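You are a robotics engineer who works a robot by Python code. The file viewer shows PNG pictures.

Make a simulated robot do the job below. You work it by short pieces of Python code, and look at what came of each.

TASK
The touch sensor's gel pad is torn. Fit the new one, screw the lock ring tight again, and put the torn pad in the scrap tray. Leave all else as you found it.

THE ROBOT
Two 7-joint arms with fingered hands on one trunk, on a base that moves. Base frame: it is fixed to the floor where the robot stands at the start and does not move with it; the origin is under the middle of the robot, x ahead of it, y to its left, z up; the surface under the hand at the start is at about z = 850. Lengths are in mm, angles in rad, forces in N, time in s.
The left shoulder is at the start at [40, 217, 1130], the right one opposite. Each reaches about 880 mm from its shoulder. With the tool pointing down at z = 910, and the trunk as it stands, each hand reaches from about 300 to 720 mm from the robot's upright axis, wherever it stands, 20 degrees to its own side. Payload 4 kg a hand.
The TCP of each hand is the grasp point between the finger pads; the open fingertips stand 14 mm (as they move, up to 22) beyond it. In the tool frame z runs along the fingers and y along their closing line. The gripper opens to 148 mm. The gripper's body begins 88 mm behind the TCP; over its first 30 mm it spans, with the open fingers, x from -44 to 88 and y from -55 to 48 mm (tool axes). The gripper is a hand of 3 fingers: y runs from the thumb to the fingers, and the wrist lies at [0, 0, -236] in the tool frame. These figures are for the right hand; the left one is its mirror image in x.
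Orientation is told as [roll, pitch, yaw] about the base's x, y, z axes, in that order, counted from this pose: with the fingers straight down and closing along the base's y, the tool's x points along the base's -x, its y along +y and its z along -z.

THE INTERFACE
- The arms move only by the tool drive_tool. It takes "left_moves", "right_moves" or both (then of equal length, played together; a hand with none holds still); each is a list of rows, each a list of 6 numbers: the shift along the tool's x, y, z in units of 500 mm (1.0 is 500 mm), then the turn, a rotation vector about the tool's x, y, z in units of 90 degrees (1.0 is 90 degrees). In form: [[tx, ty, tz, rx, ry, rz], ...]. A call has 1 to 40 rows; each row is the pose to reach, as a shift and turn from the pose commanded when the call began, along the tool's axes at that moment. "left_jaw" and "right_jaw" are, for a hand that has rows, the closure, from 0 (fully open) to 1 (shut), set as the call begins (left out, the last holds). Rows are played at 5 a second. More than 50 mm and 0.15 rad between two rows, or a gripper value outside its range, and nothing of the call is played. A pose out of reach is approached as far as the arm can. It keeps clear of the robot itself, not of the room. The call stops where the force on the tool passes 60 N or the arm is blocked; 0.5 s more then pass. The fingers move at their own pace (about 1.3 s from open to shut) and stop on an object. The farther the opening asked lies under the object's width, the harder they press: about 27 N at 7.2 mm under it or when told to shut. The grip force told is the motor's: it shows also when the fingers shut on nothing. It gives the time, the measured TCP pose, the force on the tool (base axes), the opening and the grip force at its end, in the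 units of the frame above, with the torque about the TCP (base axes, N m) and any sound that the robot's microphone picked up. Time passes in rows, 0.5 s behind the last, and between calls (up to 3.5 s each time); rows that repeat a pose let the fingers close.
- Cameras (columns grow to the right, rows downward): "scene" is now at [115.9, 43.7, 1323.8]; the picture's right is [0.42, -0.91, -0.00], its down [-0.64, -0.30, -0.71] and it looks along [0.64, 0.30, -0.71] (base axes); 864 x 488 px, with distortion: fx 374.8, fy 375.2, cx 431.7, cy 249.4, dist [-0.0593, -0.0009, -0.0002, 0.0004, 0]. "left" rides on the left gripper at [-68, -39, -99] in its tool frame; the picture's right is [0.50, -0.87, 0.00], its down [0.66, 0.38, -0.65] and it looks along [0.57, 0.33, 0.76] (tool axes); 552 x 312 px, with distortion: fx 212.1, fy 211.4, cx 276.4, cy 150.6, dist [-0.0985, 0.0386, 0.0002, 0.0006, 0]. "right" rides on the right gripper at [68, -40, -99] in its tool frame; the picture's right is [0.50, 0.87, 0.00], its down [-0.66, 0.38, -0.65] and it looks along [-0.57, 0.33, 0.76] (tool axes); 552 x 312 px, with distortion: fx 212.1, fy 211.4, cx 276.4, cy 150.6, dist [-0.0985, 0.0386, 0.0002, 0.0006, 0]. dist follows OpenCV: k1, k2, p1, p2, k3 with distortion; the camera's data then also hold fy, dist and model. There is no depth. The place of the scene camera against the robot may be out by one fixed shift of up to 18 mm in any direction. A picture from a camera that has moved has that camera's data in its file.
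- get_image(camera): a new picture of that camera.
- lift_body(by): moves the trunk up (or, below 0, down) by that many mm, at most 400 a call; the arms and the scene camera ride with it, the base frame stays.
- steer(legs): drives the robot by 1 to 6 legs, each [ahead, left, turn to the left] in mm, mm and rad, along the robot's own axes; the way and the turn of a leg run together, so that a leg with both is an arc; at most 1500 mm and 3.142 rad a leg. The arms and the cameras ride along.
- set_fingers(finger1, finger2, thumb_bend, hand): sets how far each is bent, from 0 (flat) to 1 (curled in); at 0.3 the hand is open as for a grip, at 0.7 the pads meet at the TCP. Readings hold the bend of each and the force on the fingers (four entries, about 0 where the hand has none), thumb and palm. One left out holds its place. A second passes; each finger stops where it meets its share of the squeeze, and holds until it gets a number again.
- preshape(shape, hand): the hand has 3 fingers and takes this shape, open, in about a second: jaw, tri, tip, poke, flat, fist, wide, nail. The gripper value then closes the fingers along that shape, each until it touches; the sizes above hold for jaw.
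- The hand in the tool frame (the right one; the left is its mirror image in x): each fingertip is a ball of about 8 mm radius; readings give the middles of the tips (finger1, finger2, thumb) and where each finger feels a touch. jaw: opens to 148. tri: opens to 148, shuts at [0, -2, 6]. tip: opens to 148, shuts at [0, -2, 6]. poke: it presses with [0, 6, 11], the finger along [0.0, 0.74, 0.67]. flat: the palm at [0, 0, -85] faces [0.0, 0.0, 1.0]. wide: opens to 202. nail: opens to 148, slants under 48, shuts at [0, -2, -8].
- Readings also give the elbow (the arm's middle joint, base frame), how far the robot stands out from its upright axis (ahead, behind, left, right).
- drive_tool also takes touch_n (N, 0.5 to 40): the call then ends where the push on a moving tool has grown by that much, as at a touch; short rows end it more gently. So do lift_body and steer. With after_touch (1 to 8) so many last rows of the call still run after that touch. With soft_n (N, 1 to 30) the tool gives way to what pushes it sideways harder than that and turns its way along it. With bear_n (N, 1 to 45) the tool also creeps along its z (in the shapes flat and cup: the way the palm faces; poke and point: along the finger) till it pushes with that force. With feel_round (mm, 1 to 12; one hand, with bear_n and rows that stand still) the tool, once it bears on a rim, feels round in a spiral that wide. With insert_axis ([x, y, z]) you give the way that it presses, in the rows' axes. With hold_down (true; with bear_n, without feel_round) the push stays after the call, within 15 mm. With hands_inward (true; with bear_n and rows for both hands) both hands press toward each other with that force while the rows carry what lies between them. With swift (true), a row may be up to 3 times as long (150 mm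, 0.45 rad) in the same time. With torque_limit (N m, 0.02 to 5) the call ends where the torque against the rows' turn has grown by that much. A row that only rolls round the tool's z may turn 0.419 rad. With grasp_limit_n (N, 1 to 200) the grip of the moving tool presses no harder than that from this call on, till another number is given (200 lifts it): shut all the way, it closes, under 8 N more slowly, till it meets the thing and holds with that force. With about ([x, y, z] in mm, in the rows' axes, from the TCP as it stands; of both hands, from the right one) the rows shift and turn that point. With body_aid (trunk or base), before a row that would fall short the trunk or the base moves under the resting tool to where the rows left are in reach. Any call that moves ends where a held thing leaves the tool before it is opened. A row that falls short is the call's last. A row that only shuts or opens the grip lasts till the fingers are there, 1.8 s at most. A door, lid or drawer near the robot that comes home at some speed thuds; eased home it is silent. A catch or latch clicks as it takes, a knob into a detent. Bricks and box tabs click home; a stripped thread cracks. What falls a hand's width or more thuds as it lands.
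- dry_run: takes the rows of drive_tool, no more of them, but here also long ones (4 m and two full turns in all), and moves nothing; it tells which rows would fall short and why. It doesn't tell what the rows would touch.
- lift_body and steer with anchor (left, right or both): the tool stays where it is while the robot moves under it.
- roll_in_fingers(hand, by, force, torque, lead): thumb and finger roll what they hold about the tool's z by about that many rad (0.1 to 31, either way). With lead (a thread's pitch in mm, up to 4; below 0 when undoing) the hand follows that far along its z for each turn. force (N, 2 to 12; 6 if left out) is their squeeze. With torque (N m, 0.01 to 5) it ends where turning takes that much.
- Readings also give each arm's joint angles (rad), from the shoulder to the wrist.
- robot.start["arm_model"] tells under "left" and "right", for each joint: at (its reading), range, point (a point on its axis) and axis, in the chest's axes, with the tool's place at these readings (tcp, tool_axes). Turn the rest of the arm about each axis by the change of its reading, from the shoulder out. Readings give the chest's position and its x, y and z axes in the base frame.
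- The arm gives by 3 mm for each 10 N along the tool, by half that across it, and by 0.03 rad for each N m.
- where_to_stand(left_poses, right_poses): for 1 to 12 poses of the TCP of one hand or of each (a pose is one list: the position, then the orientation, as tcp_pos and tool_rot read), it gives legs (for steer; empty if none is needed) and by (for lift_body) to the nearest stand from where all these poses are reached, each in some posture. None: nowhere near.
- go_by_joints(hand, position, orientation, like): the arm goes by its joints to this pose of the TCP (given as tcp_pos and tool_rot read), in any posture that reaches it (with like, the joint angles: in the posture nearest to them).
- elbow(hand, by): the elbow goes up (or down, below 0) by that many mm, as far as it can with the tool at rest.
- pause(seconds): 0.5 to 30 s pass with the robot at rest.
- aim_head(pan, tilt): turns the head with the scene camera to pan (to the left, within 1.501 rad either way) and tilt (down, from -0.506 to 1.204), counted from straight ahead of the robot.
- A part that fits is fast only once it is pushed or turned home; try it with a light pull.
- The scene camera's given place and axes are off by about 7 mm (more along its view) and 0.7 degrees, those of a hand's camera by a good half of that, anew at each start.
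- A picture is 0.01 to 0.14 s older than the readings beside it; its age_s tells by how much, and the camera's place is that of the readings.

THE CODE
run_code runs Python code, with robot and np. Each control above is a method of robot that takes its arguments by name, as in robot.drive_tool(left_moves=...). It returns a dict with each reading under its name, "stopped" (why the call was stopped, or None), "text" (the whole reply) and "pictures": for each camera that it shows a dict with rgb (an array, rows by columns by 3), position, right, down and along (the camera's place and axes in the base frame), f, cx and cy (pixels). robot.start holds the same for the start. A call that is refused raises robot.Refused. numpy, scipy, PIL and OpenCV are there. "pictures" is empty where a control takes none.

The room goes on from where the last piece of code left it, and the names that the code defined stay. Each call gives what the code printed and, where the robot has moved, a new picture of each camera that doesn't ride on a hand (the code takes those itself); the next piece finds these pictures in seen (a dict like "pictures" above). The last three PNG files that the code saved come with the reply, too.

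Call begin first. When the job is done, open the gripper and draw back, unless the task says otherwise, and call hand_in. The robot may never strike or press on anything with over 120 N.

Request:
begin()

```text
The code runs in /workdir/runs/start0.
time: 0.0
left_tcp_pos: [337.6, 301.2, 1141.1]
left_tool_rot: [-0.002, 0.001, 0.002]
left_force: [0.3, 0.9, -0.4]
left_torque: [0.02, -0.01, 0.01]
left_opening: 148.0
left_finger_force: 0.1
left_shape: jaw
left_bend: [0.3, 0.3, 0.3]
left_finger forces: [0.1, 0.1, 0.0, 0.1, 0.1, 0.1]
left_fingertips: [[-71.0, 40.8, 6.5], [70.8, 40.7, 6.1], [-0.4, -82.2, 6.0]]
left_joint angles: [2.171, 1.042, -1.433, 2.044, -2.042, 2.62, -1.496]
left_elbow: [209.4, 518.3, 1251.3]
right_tcp_pos: [447.8, -65.7, 1054.5]
right_tool_rot: [0.0, 0.002, -0.003]
right_force: [0.6, -0.6, -0.4]
right_torque: [-0.02, 0.03, 0.0]
right_opening: 148.1
right_finger_force: 0.0
right_shape: jaw
right_bend: [0.3, 0.3, 0.3]
right_finger forces: [0.1, 0.0, 0.0, 0.0, 0.1, 0.1]
right_fingertips: [[70.8, 41.3, 7.1], [-70.0, 40.5, 6.7], [0.2, -82.5, 6.4]]
right_joint angles: [1.878, 0.403, -1.461, 1.768, -1.995, 2.152, 2.234]
right_elbow: [367.2, -332.7, 1240.2]
trunk travel left (down, up): [-300.0, 206.0]
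robot x, y, heading: [1.0, -2.0, -0.001]
stands out: [530.0, 276.0, 588.0, 392.0]
chest position: [6.0, 1.6, 1128.6]
chest axes: [[1.0, 0.0, -0.0041], [0.0, 1.0, -0.0011], [0.0041, 0.0011, 1.0]]
head pan, tilt: [0.436, 0.784]
at 0 s; pictures: scene
```

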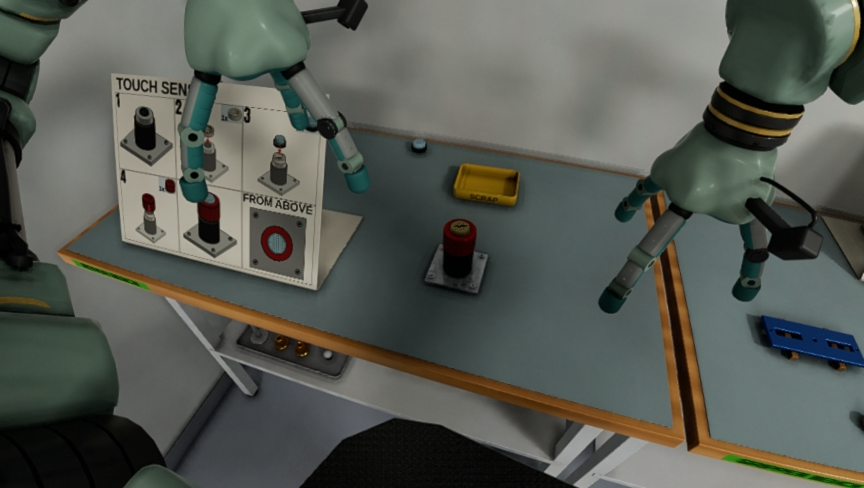

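```python
from PIL import Image
import cv2, json
print(robot.start.keys())
print(robot.start['arm_model'])
def save(pic,name,scale=2,crop=None):
    im=Image.fromarray(pic['rgb'].astype(np.uint8))
    if crop: im=im.crop(crop)
    im=im.resize((int(im.width*scale),int(im.height*scale)),Image.LANCZOS)
    im.save(name)
r=robot.get_image(camera='scene'); print(r.keys(), r['pictures']['scene'].keys())
sc=r['pictures']['scene']
print({k:v for k,v in sc.items() if k!='rgb'})
save(sc,'a.png',4,(100,60,370,300))
l=robot.get_image(camera='left')['pictures']['left']; save(l,'l.png',2)
rr=robot.get_image(camera='right')['pictures']['right']; save(rr,'r.png',2)
```

```text
dict_keys(['stopped', 'text', 'time', 'left_tcp_pos', 'left_tool_rot', 'left_force', 'left_torque', 'left_opening', 'left_finger_force', 'left_shape', 'left_bend', 'left_finger forces', 'left_fingertips', 'left_joint angles', 'left_elbow', 'right_tcp_pos', 'right_tool_rot', 'right_force', 'right_torque', 'right_opening', 'right_finger_force', 'right_shape', 'right_bend', 'right_finger forces', 'right_fingertips', 'right_joint angles', 'right_elbow', 'trunk travel left (down, up)', 'robot x, y, heading', 'stands out', 'chest position', 'chest axes', 'head pan, tilt', 'pictures', 'arm_model'])
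{'left': {'at': [2.17154, 1.04161, -1.43222, 2.04413, -2.04273, 2.62044, -1.49557], 'range': [[-1.15192, 2.96706], [-0.40143, 2.56563], [-2.56563, 2.56563], [0.03491, 2.51327], [-2.86234, 2.86234], [-2.86234, 2.86234], [-3.00197, 3.00197]], 'point': [[35.4, 145.2, 1.1], [35.4, 215.3, 1.2], [80.9, 309.9, 32.8], [205.9, 515.4, 124.4], [258.2, 457.1, 176.1], [327.4, 298.6, 252.0], [327.8, 298.6, 197.0]], 'axis': [[0.0, -1.0, -0.0011], [-0.5686, -0.0009, 0.8226], [-0.4153, -0.8629, -0.288], [0.6612, -0.0689, -0.7471], [-0.3668, 0.839, -0.402], [0.061, 0.8631, 0.5014], [-0.007, -0.0009, 1.0]], 'slides': [False, False, False, False, False, False, False], 'tcp': [329.1, 298.8, 16.3], 'tool_axes': [[-1.0, -0.0006, -0.007], [-0.0006, 1.0, 0.0009], [0.007, 0.0009, -1.0]]}, 'right': {'at': [1.87763, 0.40265, -1.46119, 1.76819, -1.99421, 2.15217, 2.2335], 'range': [[-1.15192, 2.96706], [-0.40143, 2.56563], [-2.56563, 2.56563], [0.03491, 2.51327], [-2.86234, 2.86234], [-2.86234, 2.86234], [-3.00197, 3.00197]], 'point': [[35.4, -147.7, 0.8], [35.4, -217.8, 0.7], [131.4, -260.8, 31.5], [365.5, -333.5, 110.1], [407.4, -253.2, 134.4], [437.5, -69.3, 165.5], [437.8, -69.2, 110.5]], 'axis': [[0.0, -1.0, -0.0011], [0.306, 0.001, -0.952], [0.8759, -0.3921, 0.2811], [-0.3449, -0.1017, 0.9331], [0.159, 0.9734, 0.1648], [-0.528, 0.6851, -0.5018], [0.0062, 0.0023, -1.0]], 'slides': [False, False, False, False, False, False, False], 'tcp': [438.9, -68.8, -70.2], 'tool_axes': [[-1.0, 0.0024, -0.0062], [0.0024, 1.0, 0.0023], [0.0062, 0.0023, -1.0]]}}
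dict_keys(['stopped', 'text', 'taken', 'pictures']) dict_keys(['position', 'right', 'down', 'along', 'f', 'cx', 'cy', 'fy', 'dist', 'model', 'age_s', 'rgb'])
{'position': array([ 115.9,   43.7, 1323.8]), 'right': array([ 4.231e-01, -9.061e-01, -7.000e-04]), 'down': array([-0.6425, -0.2994, -0.7054]), 'along': array([ 0.639 ,  0.2989, -0.7088]), 'f': 374.8, 'cx': 431.7, 'cy': 249.4, 'fy': 375.2, 'dist': array([-0.0593, -0.0009, -0.0002,  0.0004,  0.    ]), 'model': 'radial', 'age_s': 0.019}
at 0 s; pictures: a.png, l.png, r.png
```

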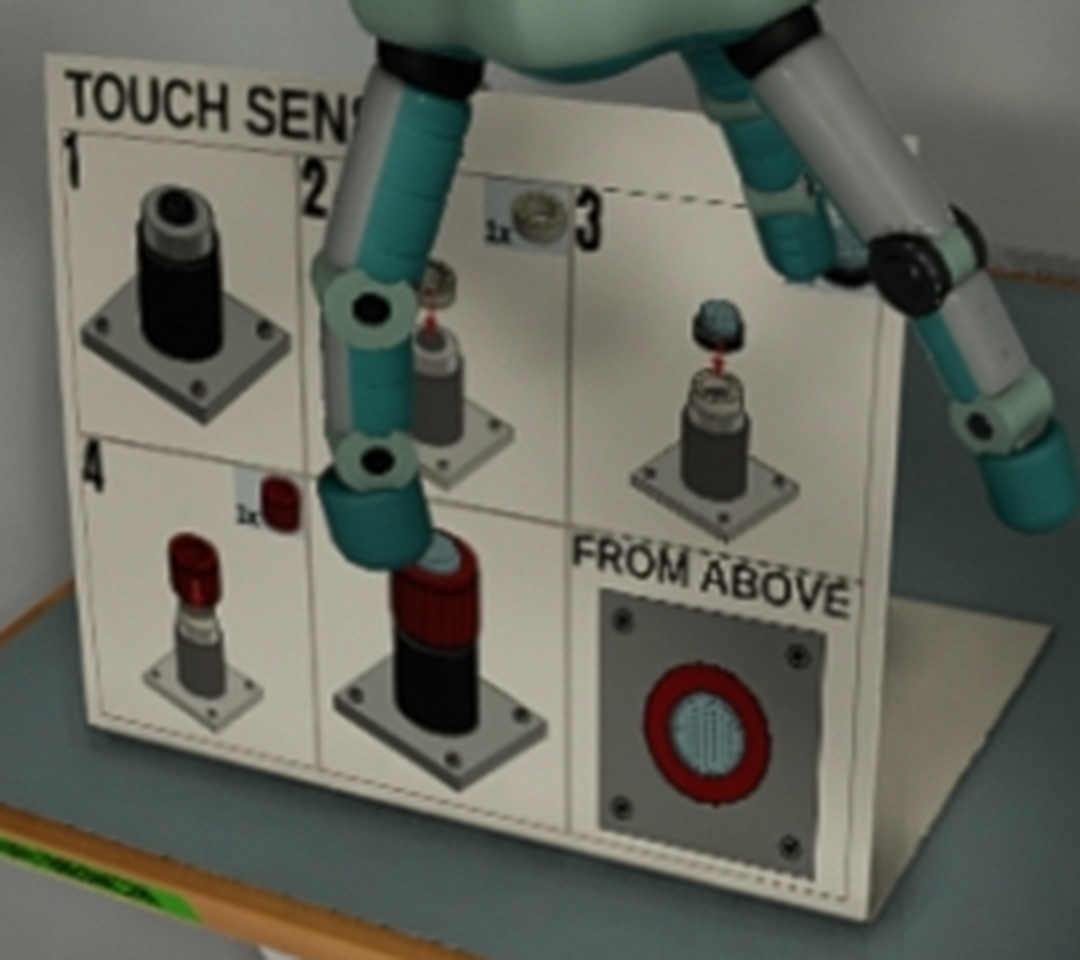

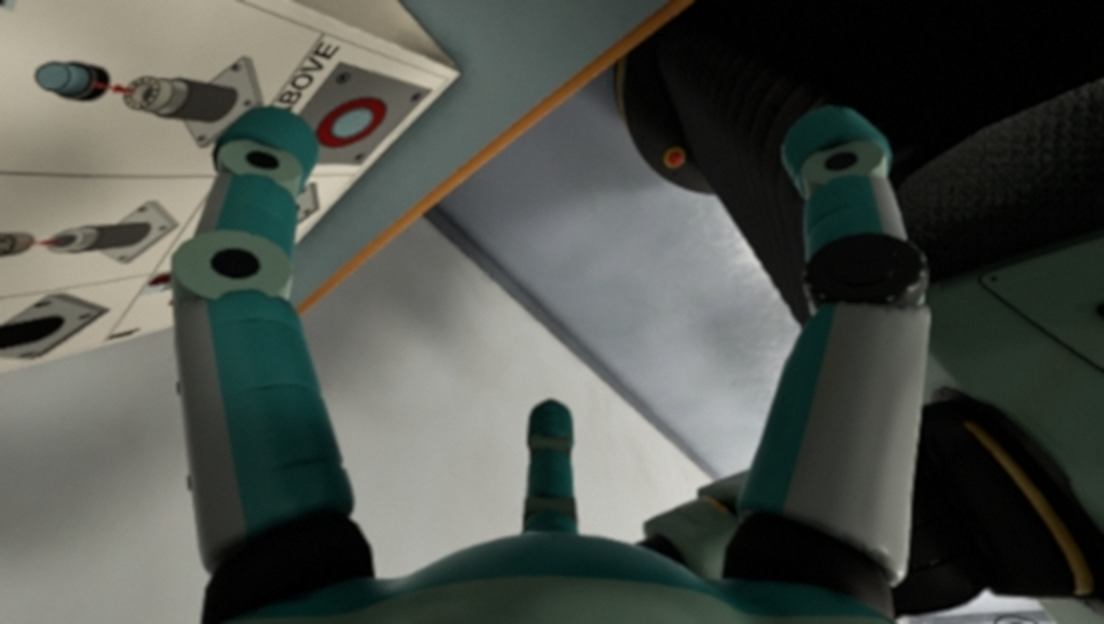

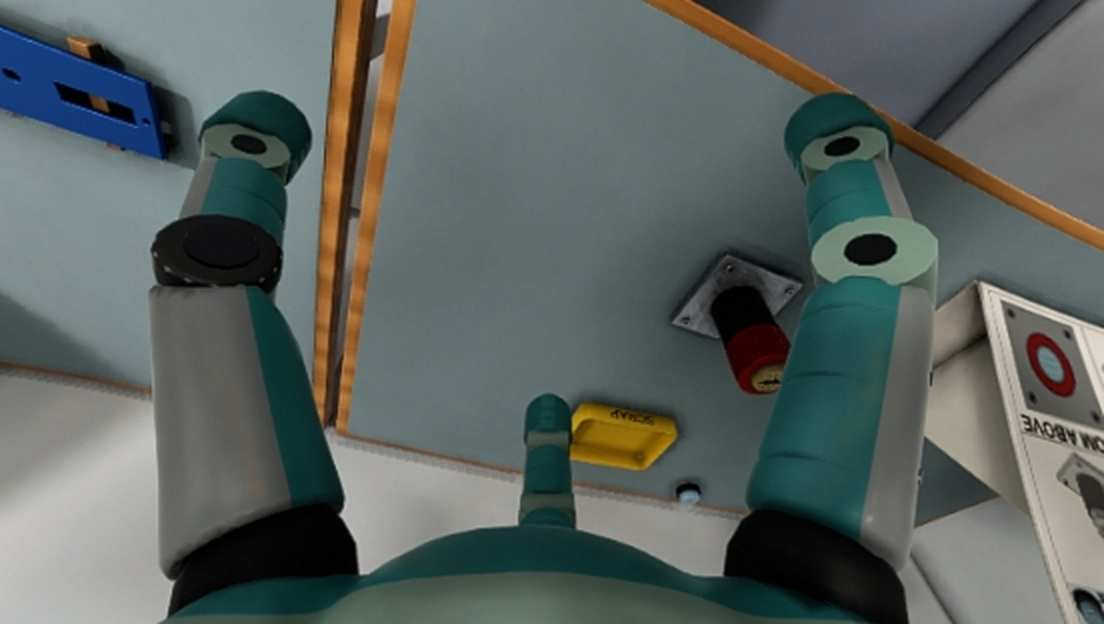

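```python
from scipy.spatial.transform import Rotation as Rot
R0=np.diag([-1.,1,-1])
S={}
def upd(r):
    for k,v in r.items():
        if k not in('pictures',): S[k]=v
    return r
upd(robot.start)
def rpy2R(rpy): return Rot.from_euler('xyz',rpy).as_matrix()@R0
def R2rpy(R): return Rot.from_matrix(R@R0.T).as_euler('xyz')
def pose(h): return np.array(S[h+'_tcp_pos'],float), rpy2R(S[h+'_tool_rot'])
def ray(pic,u,v):
    K=np.array([[pic['f'],0,pic['cx']],[0,pic.get('fy',pic['f']),pic['cy']],[0,0,1]])
    p=cv2.undistortPoints(np.array([[[u,v]]],float),K,np.array(pic['dist'],float))[0,0]
    d=p[0]*np.array(pic['right'])+p[1]*np.array(pic['down'])+np.array(pic['along'])
    return np.array(pic['position'],float), d/np.linalg.norm(d)
def onz(pic,u,v,z):
    o,d=ray(pic,u,v); return o+d*(z-o[2])/d[2]
def proj(pic,P):
    P=np.atleast_2d(np.array(P,float))-np.array(pic['position'])
    c=np.stack([P@np.array(pic['right']),P@np.array(pic['down']),P@np.array(pic['along'])],1)
    K=np.array([[pic['f'],0,pic['cx']],[0,pic.get('fy',pic['f']),pic['cy']],[0,0,1]])
    return cv2.projectPoints(c,np.zeros(3),np.zeros(3),K,np.array(pic['dist'],float))[0][:,0]
def tri(obs):
    A=np.zeros((3,3));b=np.zeros(3)
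    for pic,u,v in obs:
        o,d=ray(pic,u,v);M=np.eye(3)-np.outer(d,d);A+=M;b+=M@o
    P=np.linalg.solve(A,b)
    return P,[float(np.linalg.norm(np.cross(P-ray(p,u,v)[0],ray(p,u,v)[1]))) for p,u,v in obs]
def brief(r,h):
    print('t',r.get('time'),'stop:',r.get('stopped'),'|',h,r[h+'_tcp_pos'],r[h+'_tool_rot'],'F',r[h+'_force'],'T',r[h+'_torque'],'open',r[h+'_opening'],'grip',r[h+'_finger_force'])
    for k in r:
        if 'sound' in k or 'heard' in k: print(k,r[k])
def rows_to(h,P,R=None,step=40,astep=0.12,n=None):
    p0,Rc=pose(h)
    if R is None: R=Rc
    dt=Rc.T@(np.array(P,float)-p0); rv=Rot.from_matrix(Rc.T@R).as_rotvec()
    if n is None: n=max(1,int(np.ceil(max(np.linalg.norm(dt)/step,np.linalg.norm(rv)/astep))))
    return [list(dt*(i/n)/500)+list(rv*(i/n)/(np.pi/2)) for i in range(1,n+1)]
def move(h,P,R=None,step=40,astep=0.12,hold=0,jaw=None,quiet=False,**kw):
    rows=rows_to(h,P,R,step,astep); rows+= [rows[-1]]*hold
    a={h+'_moves':rows}
    if jaw is not None: a[h+'_jaw']=jaw
    r=upd(robot.drive_tool(**a,**kw))
    if not quiet: brief(r,h)
    return r
def img(c): return robot.get_image(camera=c)['pictures'][c]
for n,(u,v,z) in dict(base=(457,270,856),top=(460,226,930),tray=(487,183,855),new=(419,146,858),cardc=(317,290,850),cardb=(363,217,850),cardl=(122,241,850)).items():
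    print(n,onz(sc,u,v,z))
print(tri([(sc,460,226),(rr,385,189)]))
print(tri([(sc,419,143),(rr,344.5,249)]))
print(tri([(sc,317,290),(rr,489,141)]))
print(tri([(sc,478,292),(rr,364,127)]))
```

```text
base [511.54309329 182.15608589 856.        ]
top [537.0713787  191.26826237 930.        ]
tray [770.98236491 218.7622982  855.        ]
new [843.80082349 418.01868446 858.        ]
cardc [380.49638264 372.73959847 850.        ]
cardb [567.20529506 403.17693812 850.        ]
cardl [312.80181848 790.7794514  850.        ]
(array([527.2558279 , 187.75181079, 936.62025337]), [1.9358668867566413, 1.9358668867566267])
(array([859.91423048, 426.21479692, 855.48422999]), [0.45820813872870925, 0.45820813872842464])
(array([380.90742154, 373.62285801, 847.52940037]), [0.9661000669967771, 0.9661000669966391])
(array([485.07641712, 134.02766729, 848.86793601]), [2.6580434784128366, 2.6580434784127873])
at 0 s; pictures: none, as the robot has not moved
```

```python
print(robot.dry_run(left_moves=rows_to('left',[330,150,1230]))['text'])
r=move('left',[330,150,1230])
r=upd(robot.aim_head(pan=0.9,tilt=0.65))
s2=img('scene'); save(s2,'a.png',2)
for n,(u,v,z) in dict(e1=(60,254,850),e2=(684,444,850),e3=(647,178,850),e4=(350,125,850)).items():
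    print(n,onz(sc,u,v,z))
```

```text
every row is in reach
left fingertips at the last pose, as now bent (base frame): [[400.0, 190.0, 1225.0], [258.0, 190.0, 1225.0], [329.0, 67.0, 1225.0]]
t 2.5 stop: None | left [331.1, 147.5, 1231.7] [-0.002, 0.001, 0.003] F [0.3, -0.2, -0.2] T [0.0, -0.02, -0.01] open 148.0 grip 0.0
e1 [234.26959131 876.36919804 850.        ]
e2 [ 370.64363185 -174.74927423  850.        ]
e3 [ 954.63941427 -101.32407536  850.        ]
e4 [878.86930842 643.91767087 850.        ]
at 4 s; pictures: scene, a.png
```

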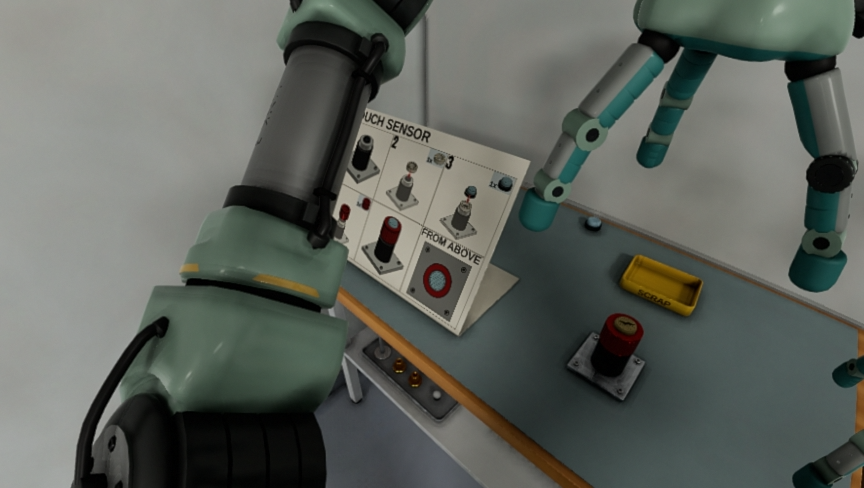

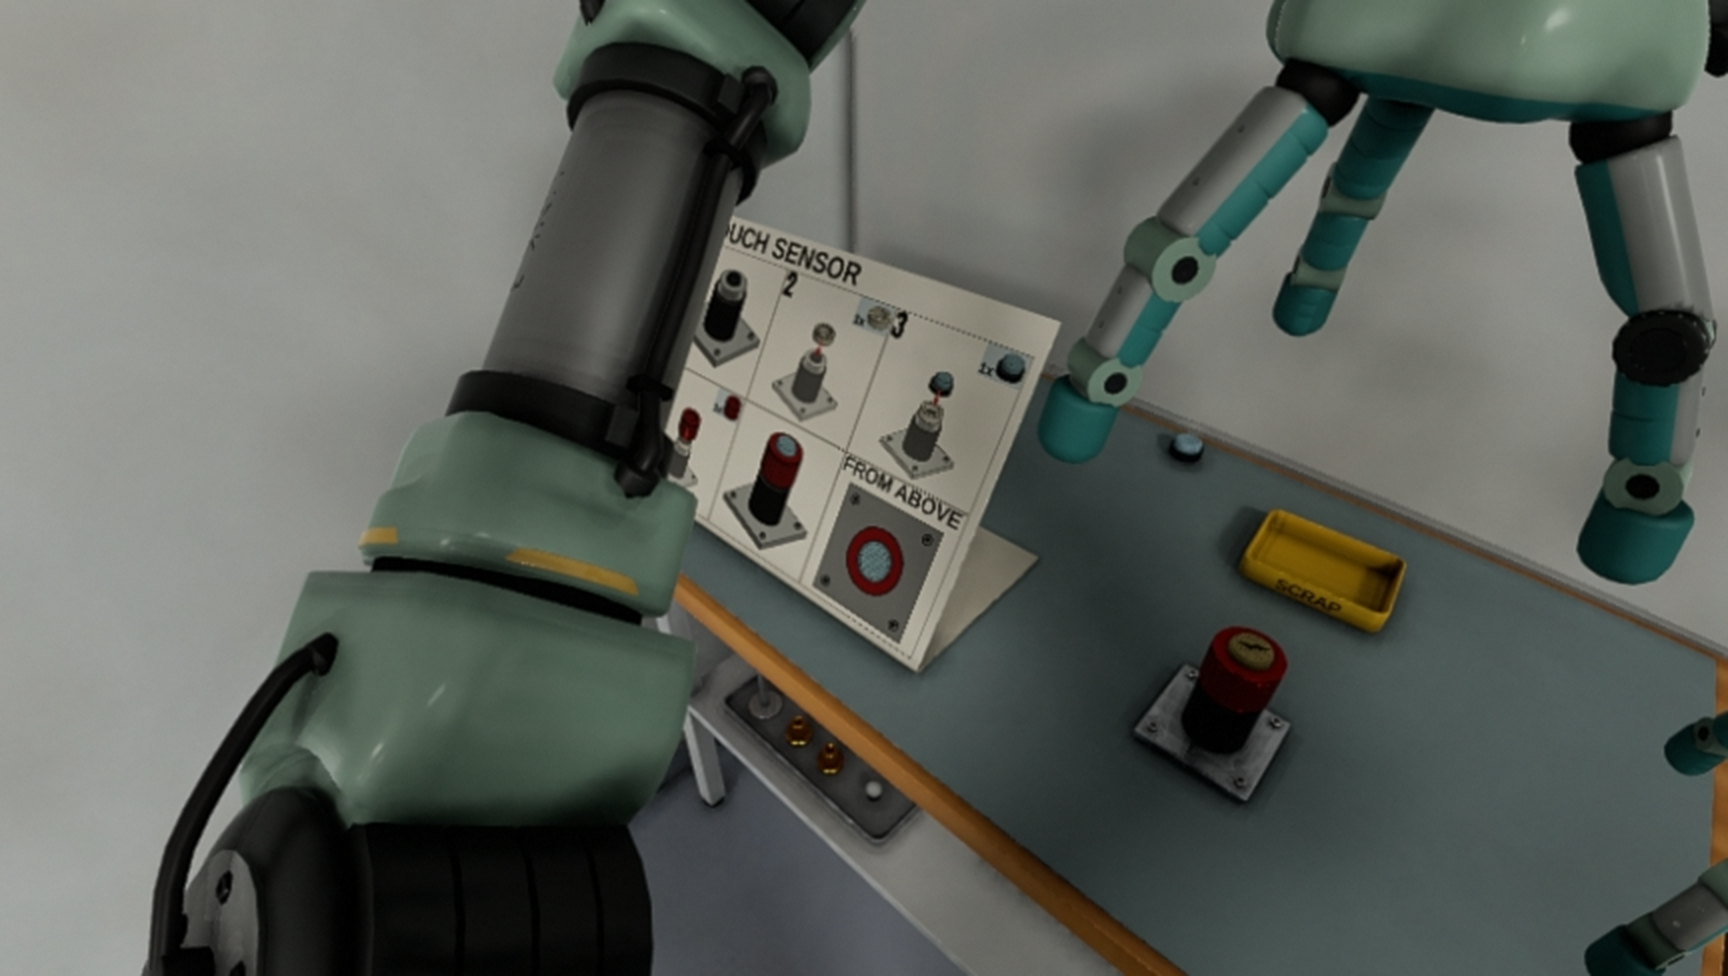

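```python
save(s2,'a.png',5,(330,100,540,340))
r=upd(robot.aim_head(pan=0.0,tilt=1.2))
s3=img('scene'); save(s3,'b.png',1.5)
print(robot.where_to_stand(left_poses=[[857,425,865,0,0,0]])['text'])
print(robot.where_to_stand(left_poses=[[857,425,865,0,0,0],[522,186,930,0,0,0],[771,219,900,0,0,0]])['text'])
print(robot.where_to_stand(right_poses=[[522,186,930,0,0,0]])['text'])
```

```text
legs: [[150.0, 150.0, 0.0], [0.0, 0.0, -1.047]]
by: -100.0
legs: [[150.0, 150.0, 0.0], [0.0, 0.0, -0.524]]
by: -100.0
legs: [[75.0, 150.0, 0.0]]
by: 0.0
at 5 s; pictures: scene, a.png, b.png
```

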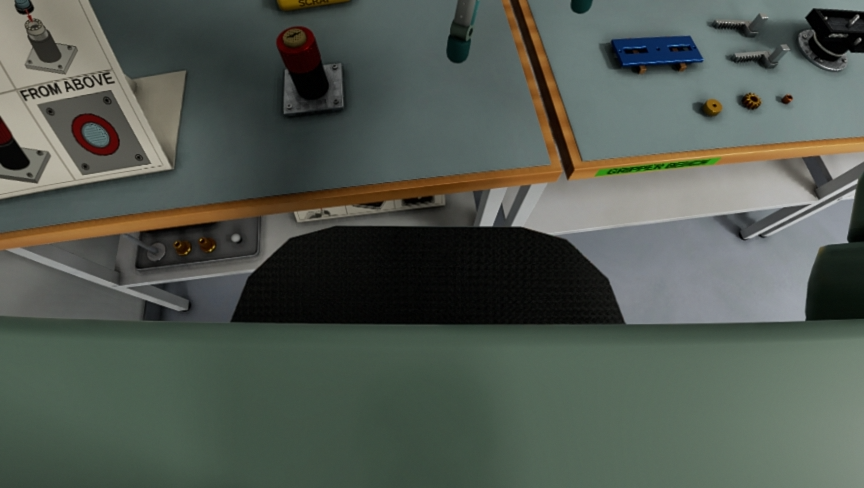

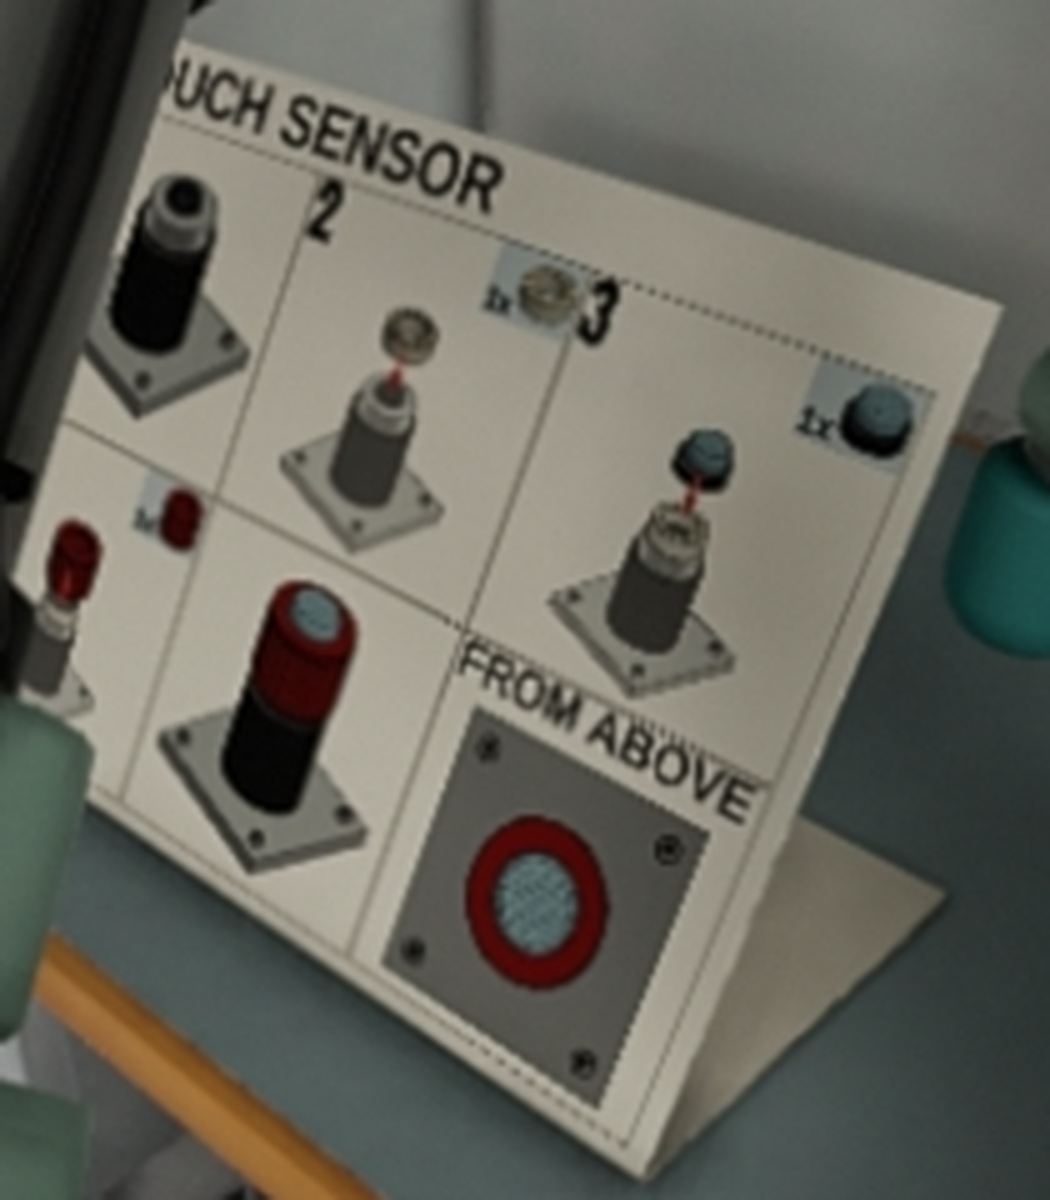

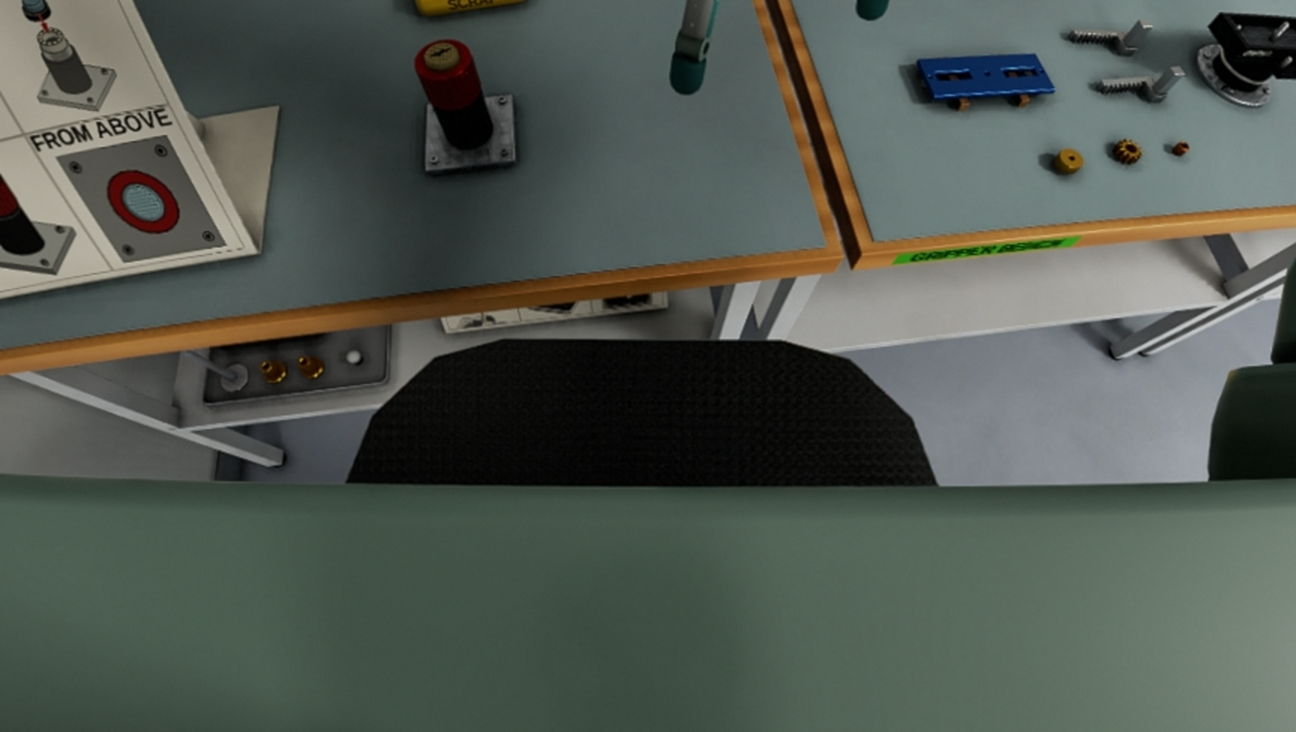

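```python
r=move('left',[400,150,1150],rpy2R([0,0,0.9]))
l2=img('left'); 
im=Image.fromarray(l2['rgb']).rotate(180); 
g=(255*(np.array(im)/255.)**0.5).astype(np.uint8); Image.fromarray(g).resize((1104,624),Image.LANCZOS).save('l.png')
print(S['stands out'], S['left_joint angles'], S['left_elbow'])
```

```text
t 7.4 stop: None | left [398.9, 153.2, 1148.8] [0.004, 0.002, 0.895] F [-0.2, 0.1, -0.1] T [-0.02, 0.01, 0.02] open 148.0 grip 0.2
[531.0, 276.0, 468.0, 392.0] [2.061, 0.602, -1.368, 1.845, -1.96, 2.433, -0.234] [316.1, 396.8, 1285.5]
at 7 s; pictures: scene, l.png
```

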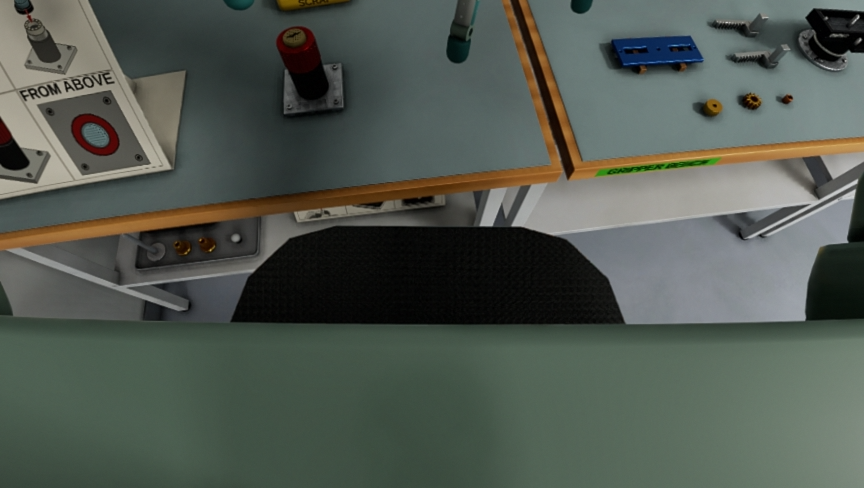

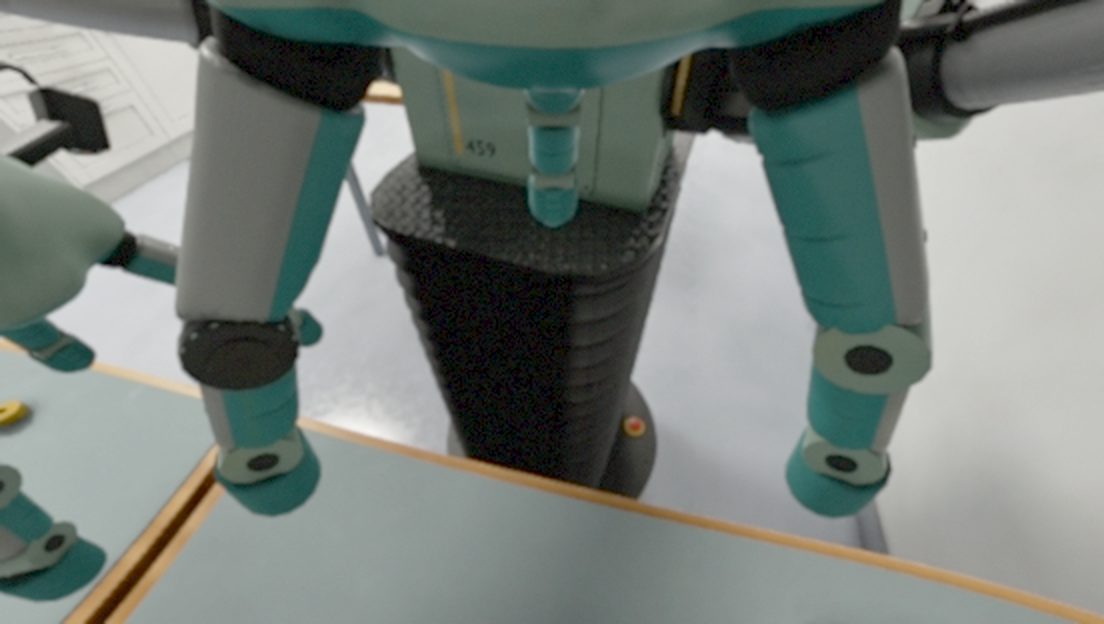

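```python
print('col corner',tri([(s3,333,227),(l2,552-575/2,312-272/2)]))
print('col corner2',tri([(s3,521,227),(l2,552-392/2,312-235/2)]))
print('estop',onz(l2,552-634/2,312-426/2,250),onz(l2,552-634/2,312-426/2,150))
print('edge',onz(s3,0,236,850),onz(s3,560,170,850), onz(s3,0,249,820))
for z in (200,300,400,500,600): print(z,'shelf',onz(s3,120,285,z),onz(sc,215,353,z), onz(s3,530,236,z))
print('leg foot',onz(s3,187,305,0),onz(sc,252,394,0))
for yaw in (0,1.57,-1.57,3.14):
  for pitch in (0,):
    print(yaw,robot.where_to_stand(left_poses=[[857,425,865,0,0,yaw]])['text'].replace('\n',' '), '| R',robot.where_to_stand(right_poses=[[857,425,865,0,0,yaw]])['text'].replace('\n',' '))
```

```text
col corner (array([ 217.21360619,   93.63761683, 1002.58156905]), [10.338734578368838, 10.338734578368893])
col corner2 (array([ 222.98693962,  -76.53186566, 1000.18796617]), [1.6460037317997929, 1.6460037317998024])
estop [-83.30323197 198.20596664 250.        ] [-138.93933626  199.89128219  150.        ]
edge [278.02019478 612.51728658 850.        ] [ 376.55481492 -176.12977306  850.        ] [269.77913169 644.55855062 820.        ]
200 shelf [386.27109213 981.13816894 200.        ] [369.92883858 974.19365274 200.        ] [ 554.0006833  -310.50719625  200.        ]
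300 shelf [359.1437425  891.11446632 300.        ] [347.32438596 891.39478704 300.        ] [ 511.47399552 -281.94428804  300.        ]
400 shelf [332.01639287 801.0907637  400.        ] [324.71993333 808.59592134 400.        ] [ 468.94730774 -253.38137983  400.        ]
500 shelf [304.88904325 711.06706108 500.        ] [302.11548071 725.79705564 500.        ] [ 426.42061996 -224.81847162  500.        ]
600 shelf [277.76169362 621.04335846 600.        ] [279.51102809 642.99818994 600.        ] [ 383.89393218 -196.2555634   600.        ]
leg foot [369.78229065 877.53300424   0.        ] [ 3.53530242e+02  8.83211593e+02 -2.27373675e-13]
0 legs: [[150.0, 150.0, 0.0], [0.0, 0.0, -1.047]] by: -100.0 | R legs: [[150.0, 225.0, 0.0], [0.0, 0.0, 1.571]] by: 0.0
1.57 legs: [[150.0, 150.0, 0.0], [0.0, 0.0, -1.047]] by: -100.0 | R legs: [[150.0, 225.0, 0.0], [0.0, 0.0, 1.571]] by: 0.0
-1.57 legs: [[150.0, 150.0, 0.0], [0.0, 0.0, -1.047]] by: -100.0 | R legs: [[150.0, 225.0, 0.0], [0.0, 0.0, 1.571]] by: 0.0
3.14 legs: [[150.0, 150.0, 0.0], [0.0, 0.0, -1.047]] by: -100.0 | R legs: [[150.0, 225.0, 0.0], [0.0, 0.0, 1.571]] by: 0.0
at 7 s; pictures: scene
```

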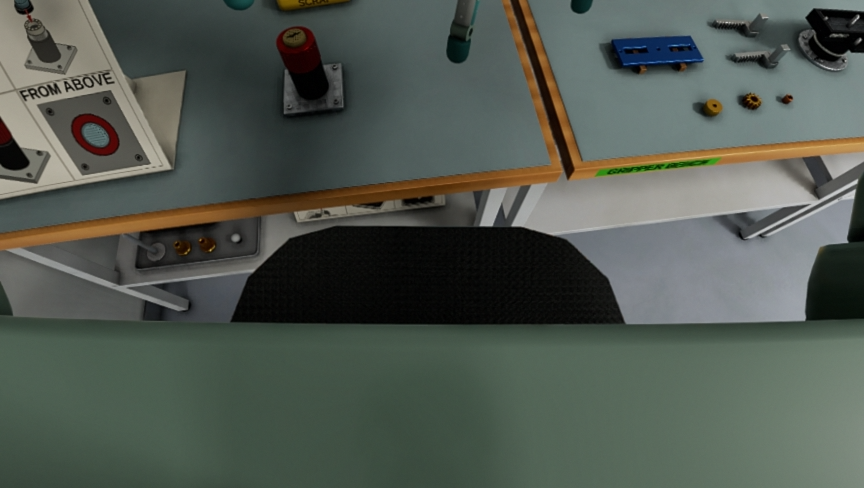

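```python
for uv in [(333,227),(288,238),(246,279),(230,323),(521,227),(567,239),(608,279),(625,324)]:
    print(uv,onz(s3,*uv,1000).round())
print(s3['position'])
AM=robot.start['arm_model']
def fk(h,q,allpts=False):
    m=AM[h]; R=np.eye(3); t=np.zeros(3); pts=[]
    for i in range(7):
        a=np.array(m['axis'][i]);a/=np.linalg.norm(a);p=np.array(m['point'][i])
        pts.append(R@p+t)
        Ri=Rot.from_rotvec(a*(q[i]-m['at'][i])).as_matrix()
        t=R@(p-Ri@p)+t; R=R@Ri
    P=R@np.array(m['tcp'])+t; RR=R@np.array(m['tool_axes']).T
    return (P,RR,np.array(pts)) if allpts else (P,RR)
def chest(): return np.array(S['chest position']),np.array(S['chest axes']).T
c,C=chest()
P,RR,pts=fk('left',S['left_joint angles'],True)
print(c+C@P,S['left_tcp_pos'],R2rpy(C@RR),(c+pts@C.T).round())
print(tri([(s3,292,37),(rr,385,189)]))
```

```text
(333, 227) [ 222.   85. 1000.]
(288, 238) [ 212.  122. 1000.]
(246, 279) [ 175.  152. 1000.]
(230, 323) [ 140.  159. 1000.]
(521, 227) [ 222.  -75. 1000.]
(567, 239) [ 211. -113. 1000.]
(608, 279) [ 176. -143. 1000.]
(625, 324) [ 139. -150. 1000.]
[9.0800e+01 6.0000e-01 1.2892e+03]
[ 392.84620573  149.90334735 1150.80743277] [398.9, 153.2, 1148.8] [ 0.00187105 -0.00204868  0.89448435] [[  40.  145. 1129.]
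 [  40.  216. 1129.]
 [ 120.  278. 1171.]
 [ 318.  398. 1284.]
 [ 358.  325. 1327.]
 [ 393.  149. 1387.]
 [ 393.  149. 1332.]]
(array([526.1270424 , 186.48485302, 937.22903598]), [1.397671470977631, 1.397671470977585])
at 7 s; pictures: none, as the robot has not moved
```

```python
from scipy.optimize import least_squares
th=0.129; nv=np.array([np.cos(th),np.sin(th),0]); tv=np.array([-np.sin(th),np.cos(th),0])
def nt(P): return np.array([P@nv,P@tv,P[2]]).round(1)
print('wall',nt(onz(l,215,107,0)),nt(onz(l,355,237,0)))
print('edge l',nt(onz(l,347,0,850)),nt(onz(l,152,156,850)))
print('edge r',nt(onz(rr,334,0,850)),nt(onz(rr,551,118,850)))
print('edge l2',nt(onz(l2,552-310/2,312-420/2,850)),nt(onz(l2,552-1100/2,312-604/2,850)))
print('back r',nt(onz(rr,170,217,850)),nt(onz(rr,372,257,850)))
def ik(h,P,R,base=(0,0,0),zc=1128.6,q0=None):
    Cb=Rot.from_euler('z',base[2]).as_matrix(); cb=np.array([base[0],base[1],zc])+Cb@np.array([8,3,0])
    Pl=Cb.T@(np.array(P)-cb); Rl=Cb.T@R
    q0=np.array(S[h+'_joint angles'] if q0 is None else q0); rg=np.array(AM[h]['range'])
    def f(q):
        p,r=fk(h,q); return np.r_[p-Pl,200*Rot.from_matrix(r@Rl.T).as_rotvec(),0.5*(q-q0)]
    s=least_squares(f,np.clip(q0,rg[:,0]+.01,rg[:,1]-.01),bounds=(rg[:,0],rg[:,1]))
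    p,r,pts=fk(h,s.x,True)
    return s.x.round(2),np.linalg.norm(s.fun[:6]).round(1),(cb+Cb@pts[3]).round()
for hd in (1.0,1.2,1.4,1.7):
  for n_,t_ in ((75,311),(75,380)):
    b=n_*nv+t_*tv
    print(hd,n_,t_,ik('right',[857,425,862],rpy2R([0,0,0.3]),(b[0],b[1],hd),1100))
```

```text
wall [138.1 948.4   0. ] [-2142.7   948.9     0. ]
edge l [349.  137.3 850. ] [349.3 677.3 850. ]
edge r [355.6 -81.3 850. ] [351.9 359.2 850. ]
edge l2 [ 351.  -177.8  850. ] [340.4 537.3 850. ]
back r [ 935.3 -228.6  850. ] [939.1 455.4 850. ]
1.0 75 311 (array([ 1.57,  0.8 , -1.65,  0.22, -2.1 ,  1.89,  1.09]), np.float64(0.1), array([ 591.,  339., 1099.]))
1.0 75 380 (array([ 1.6 ,  1.03, -1.69,  0.5 , -2.08,  1.87,  1.14]), np.float64(0.0), array([ 596.,  327., 1103.]))
1.2 75 311 (array([ 1.63,  1.28, -1.71,  0.72, -2.1 ,  1.86,  1.32]), np.float64(0.0), array([ 617.,  283., 1105.]))
1.2 75 380 (array([ 1.66,  1.4 , -1.72,  0.76, -2.12,  1.87,  1.23]), np.float64(0.0), array([ 605.,  304., 1104.]))
1.4 75 311 (array([ 1.66,  1.6 , -1.67,  0.85, -2.18,  1.9 ,  1.31]), np.float64(0.0), array([ 617.,  281., 1099.]))
1.4 75 380 (array([ 1.61,  1.71, -1.61,  0.83, -2.2 ,  1.91,  1.18]), np.float64(0.0), array([ 602.,  311., 1098.]))
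1.7 75 311 (array([ 1.54,  1.99, -1.59,  0.8 , -2.13,  1.88,  1.19]), np.float64(0.0), array([ 601.,  314., 1103.]))
1.7 75 380 (array([ 1.53,  2.06, -1.61,  0.71, -2.1 ,  1.87,  1.03]), np.float64(0.0), array([ 586.,  358., 1105.]))
at 7 s; pictures: none, as the robot has not moved
```

```python
r=move('left',[330,170,1220],rpy2R([0,0,0.9]))
print(robot.dry_run(right_moves=rows_to('right',[200,-480,1150],rpy2R([0,0,-0.9])))['text'])
r=move('right',[200,-480,1150],rpy2R([0,0,-0.9]))
print(S['stands out'],S['right_joint angles'],S['right_elbow'],S['left_elbow'])
r=upd(robot.aim_head(pan=0.0,tilt=0.8))
r=upd(robot.steer(legs=[[0,0,1.2]])); print(r['text'])
```

```text
t 8.5 stop: None | left [328.1, 165.0, 1217.0] [-0.002, -0.005, 0.904] F [-0.9, 0.5, 0.3] T [0.01, -0.01, 0.0] open 148.0 grip 0.0
right hand would fall short: row 11, 12, 13 (row 11: joint 1, 6 at its end (1 is at the shoulder); short by 16.0 mm and 0.035 rad; another posture of the arm reaches the last pose; with body_aid the robot looks for a place from which the rows are in reach)
right fingertips at the last pose, as now bent (base frame): [[186.0, -400.0, 1145.0], [275.0, -511.0, 1145.0], [134.0, -532.0, 1145.0]]
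t 12.1 stop: None | right [245.3, -403.1, 1133.3] [0.003, 0.0, -0.736] F [0.3, 0.8, 0.3] T [0.0, 0.01, 0.0] open 148.1 grip 0.0
[430.0, 276.0, 479.0, 643.0] [2.953, 1.37, -2.149, 2.154, -2.217, 2.887, 1.869] [74.4, -569.3, 1223.5] [274.4, 413.0, 1331.9]
time: 16.8
left_tcp_pos: [-28.7, 365.2, 1217.1]
left_tool_rot: [-0.002, -0.005, 2.093]
left_force: [0.5, 1.1, 0.6]
left_torque: [-0.06, 0.0, -0.01]
left_opening: 148.0
left_finger_force: 0.0
left_shape: jaw
left_bend: [0.3, 0.3, 0.3]
left_finger forces: [0.0, 0.0, 0.0, 0.0, 0.0, 0.0]
left_fingertips: [[-71.0, 40.8, 6.5], [70.8, 40.7, 6.1], [-0.4, -82.2, 6.0]]
left_joint angles: [2.271, 0.641, -1.351, 1.878, -1.803, 2.527, -0.216]
left_elbow: [-278.7, 405.4, 1333.6]
right_tcp_pos: [464.5, 76.7, 1134.0]
right_tool_rot: [0.003, 0.001, 0.453]
right_force: [0.2, -0.2, 0.7]
right_torque: [-0.02, -0.02, 0.03]
right_opening: 148.1
right_finger_force: 0.1
right_shape: jaw
right_bend: [0.3, 0.3, 0.3]
right_finger forces: [0.0, 0.1, 0.0, 0.0, 0.0, 0.1]
right_fingertips: [[70.8, 41.3, 7.1], [-70.0, 40.5, 6.7], [0.2, -82.5, 6.4]]
right_joint angles: [2.953, 1.37, -2.149, 2.154, -2.217, 2.889, 1.869]
right_elbow: [553.7, -145.0, 1222.1]
trunk travel left (down, up): [-299.0, 206.0]
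robot x, y, heading: [1.8, 1.2, 1.193]
stands out: [429.0, 276.0, 479.0, 643.0]
chest position: [1.8, 2.8, 1128.2]
chest axes: [[0.372, 0.9282, -0.0028], [-0.9282, 0.372, 0.0012], [0.0021, 0.0022, 1.0]]
head pan, tilt: [0.002, 0.799]
at 17 s; pictures: scene
```

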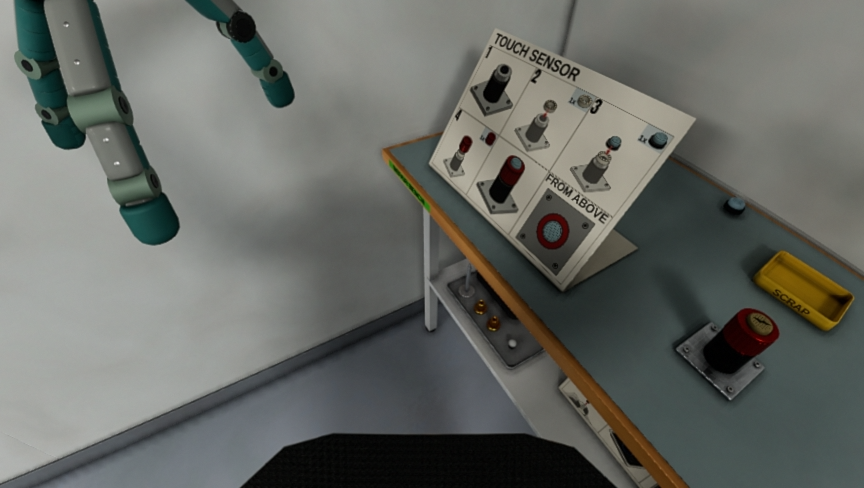

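```python
s4=seen['scene']
print('card top',tri([(s4,696,118),(s2,530,161)]), tri([(s4,696,118),(sc,328,96)]))
print(robot.dry_run(right_moves=rows_to('right',[640,60,1080],rpy2R([0,0,0.3])))['text'])
print(ik('right',[640,60,1080],rpy2R([0,0,0.3]),(0,0,1.2)))
print(ik('right',[672,200,1080],rpy2R([0,0,0.3]),(34,318,1.2)))
print(ik('right',[640,60,1080],rpy2R([0,0,0.3]),(34,318,1.2)))
r=move('right',[640,60,1080],rpy2R([0,0,0.3]))
print(S['right_joint angles'],S['right_elbow'])
```

```text
card top (array([ 535.05733873,  404.23993556, 1102.3581113 ]), [0.5640547274402335, 0.564054727440401]) (array([ 532.11039678,  402.23683053, 1103.50165363]), [0.29345104942129524, 0.2934510494215044])
right hand would fall short: row 1, 2, 3, 4, 5 (row 1: joint 1, 6 at its end (1 is at the shoulder); short by 36.0 mm and 0.035 rad; another posture of the arm reaches the last pose; with body_aid the robot looks for a place from which the rows are in reach)
right fingertips at the last pose, as now bent (base frame): [[562.0, 80.0, 1074.0], [697.0, 122.0, 1075.0], [666.0, -17.0, 1074.0]]
(array([ 2.97,  1.44, -2.52,  1.6 , -2.7 ,  2.86,  1.3 ]), np.float64(31.8), array([ 564., -135., 1188.]))
(array([ 2.6 ,  1.24, -2.57,  0.03, -2.86,  2.86, -0.18]), np.float64(146.3), array([ 600.,  243., 1232.]))
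(array([ 2.97,  1.28, -2.57,  2.51, -2.18,  2.86,  2.27]), np.float64(325.8), array([ 588.,  198., 1243.]))
t 17.6 stop: None | right [468.5, 78.1, 1132.0] [0.004, -0.001, 0.453] F [0.8, -0.5, 0.3] T [-0.05, 0.01, -0.01] open 148.1 grip 0.1
[2.955, 1.374, -2.157, 2.15, -2.225, 2.887, 1.862] [555.6, -141.0, 1221.5]
at 18 s; pictures: scene
```

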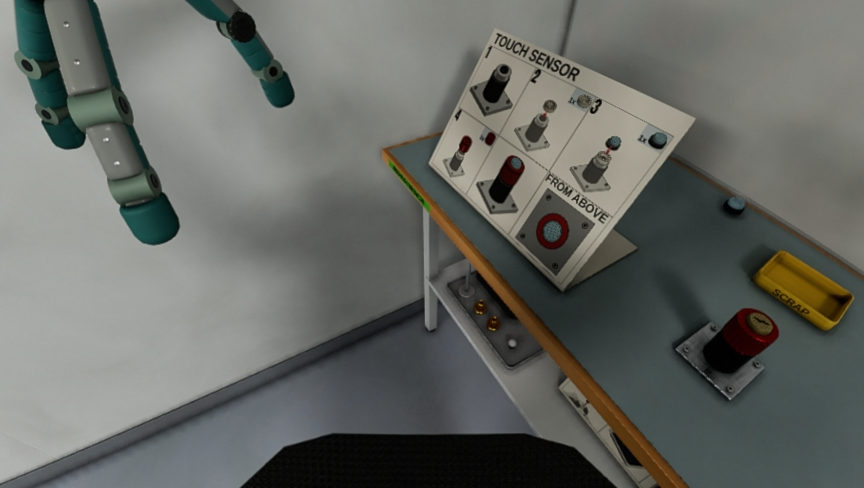

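```python
def dry(h,P,R=None,**k):
    t=robot.dry_run(**{h+'_moves':rows_to(h,P,R,**k)})['text']; return t.split('\n')[0]
for P in ([500,70,1030],[600,60,1020],[640,60,1000],[600,150,1030]):
    print(P,dry('right',P,rpy2R([0,0,0.3])))
    print(ik('right',P,rpy2R([0,0,0.3]),(0,0,1.2)))
```

```text
[500, 70, 1030] every row is in reach
(array([ 2.43,  1.65, -1.82,  2.28, -2.49,  2.86,  1.91]), np.float64(0.0), array([ 560., -164., 1125.]))
[600, 60, 1020] right hand would fall short: row 1, 2, 3, 4, 5 (row 1: joint 1, 6 at its end (1 is at the shoulder); short by 30.0 mm and 0.035 rad; another posture of the arm reaches the last pose; with body_aid the robot looks for a place from which the rows are in reach)
(array([ 2.1 ,  1.69, -1.6 ,  1.95, -2.73,  2.86,  1.47]), np.float64(0.0), array([ 553., -180., 1121.]))
[640, 60, 1000] right hand would fall short: row 1, 2, 3, 4, 5, 6 (row 1: joint 1, 6 at its end (1 is at the shoulder); short by 31.0 mm and 0.017 rad; another posture of the arm reaches the last pose; with body_aid the robot looks for a place from which the rows are in reach)
(array([ 2.43,  1.7 , -1.96,  1.82, -2.81,  2.82,  1.36]), np.float64(0.0), array([ 556., -173., 1107.]))
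[600, 150, 1030] every row is in reach
(array([ 2.59,  1.43, -2.27,  1.82, -2.24,  2.35,  1.97]), np.float64(0.0), array([ 570., -115., 1183.]))
at 18 s; pictures: scene
```

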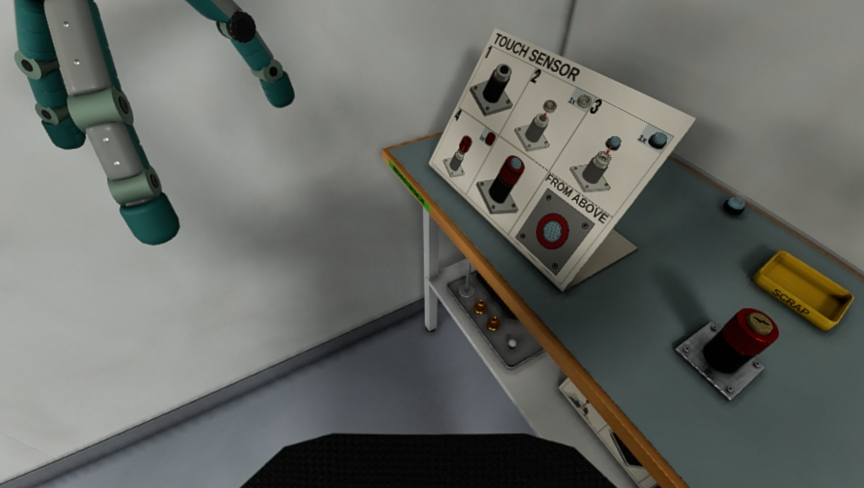

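```python
_move=move
def move(h,P,R=None,check=True,**kw):
    if check:
        t=dry(h,P,R,step=kw.get('step',40),astep=kw.get('astep',0.12))
        if 'every row' not in t: raise RuntimeError(t)
    return _move(h,P,R,**kw)
r=move('right',[500,70,1030],rpy2R([0,0,0.3]))
r=move('right',[490,140,1000],rpy2R([0,0,0.3]))
r1=img('right')
def show(pic,name,scale=2,crop=None,rot=True,gamma=1.0):
    a=pic['rgb'].astype(np.uint8)
    if gamma!=1: a=(255*(a/255.)**gamma).astype(np.uint8)
    im=Image.fromarray(a)
    if crop: im=im.crop(crop)
    im=im.resize((int(im.width*scale),int(im.height*scale)),Image.BICUBIC)
    if rot: im=im.rotate(180)
    im.save(name)
show(r1,'r.png',2.5,gamma=0.7)
print(S['right_joint angles'],S['right_elbow'])
print(dry('right',[700,30,1010],rpy2R([0,0,0.3])))
```

```text
t 18.8 stop: None | right [498.1, 70.2, 1035.4] [-0.005, -0.001, 0.299] F [0.1, 0.3, 0.3] T [0.0, -0.02, -0.03] open 148.1 grip 0.1
t 19.7 stop: None | right [491.9, 140.6, 996.7] [0.002, 0.0, 0.297] F [0.4, -0.4, 0.5] T [0.04, -0.02, -0.02] open 148.1 grip 0.1
[2.426, 1.447, -2.094, 2.238, -2.07, 2.201, 2.473] [568.8, -125.2, 1171.7]
every row is in reach
at 20 s; pictures: scene, r.png
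```

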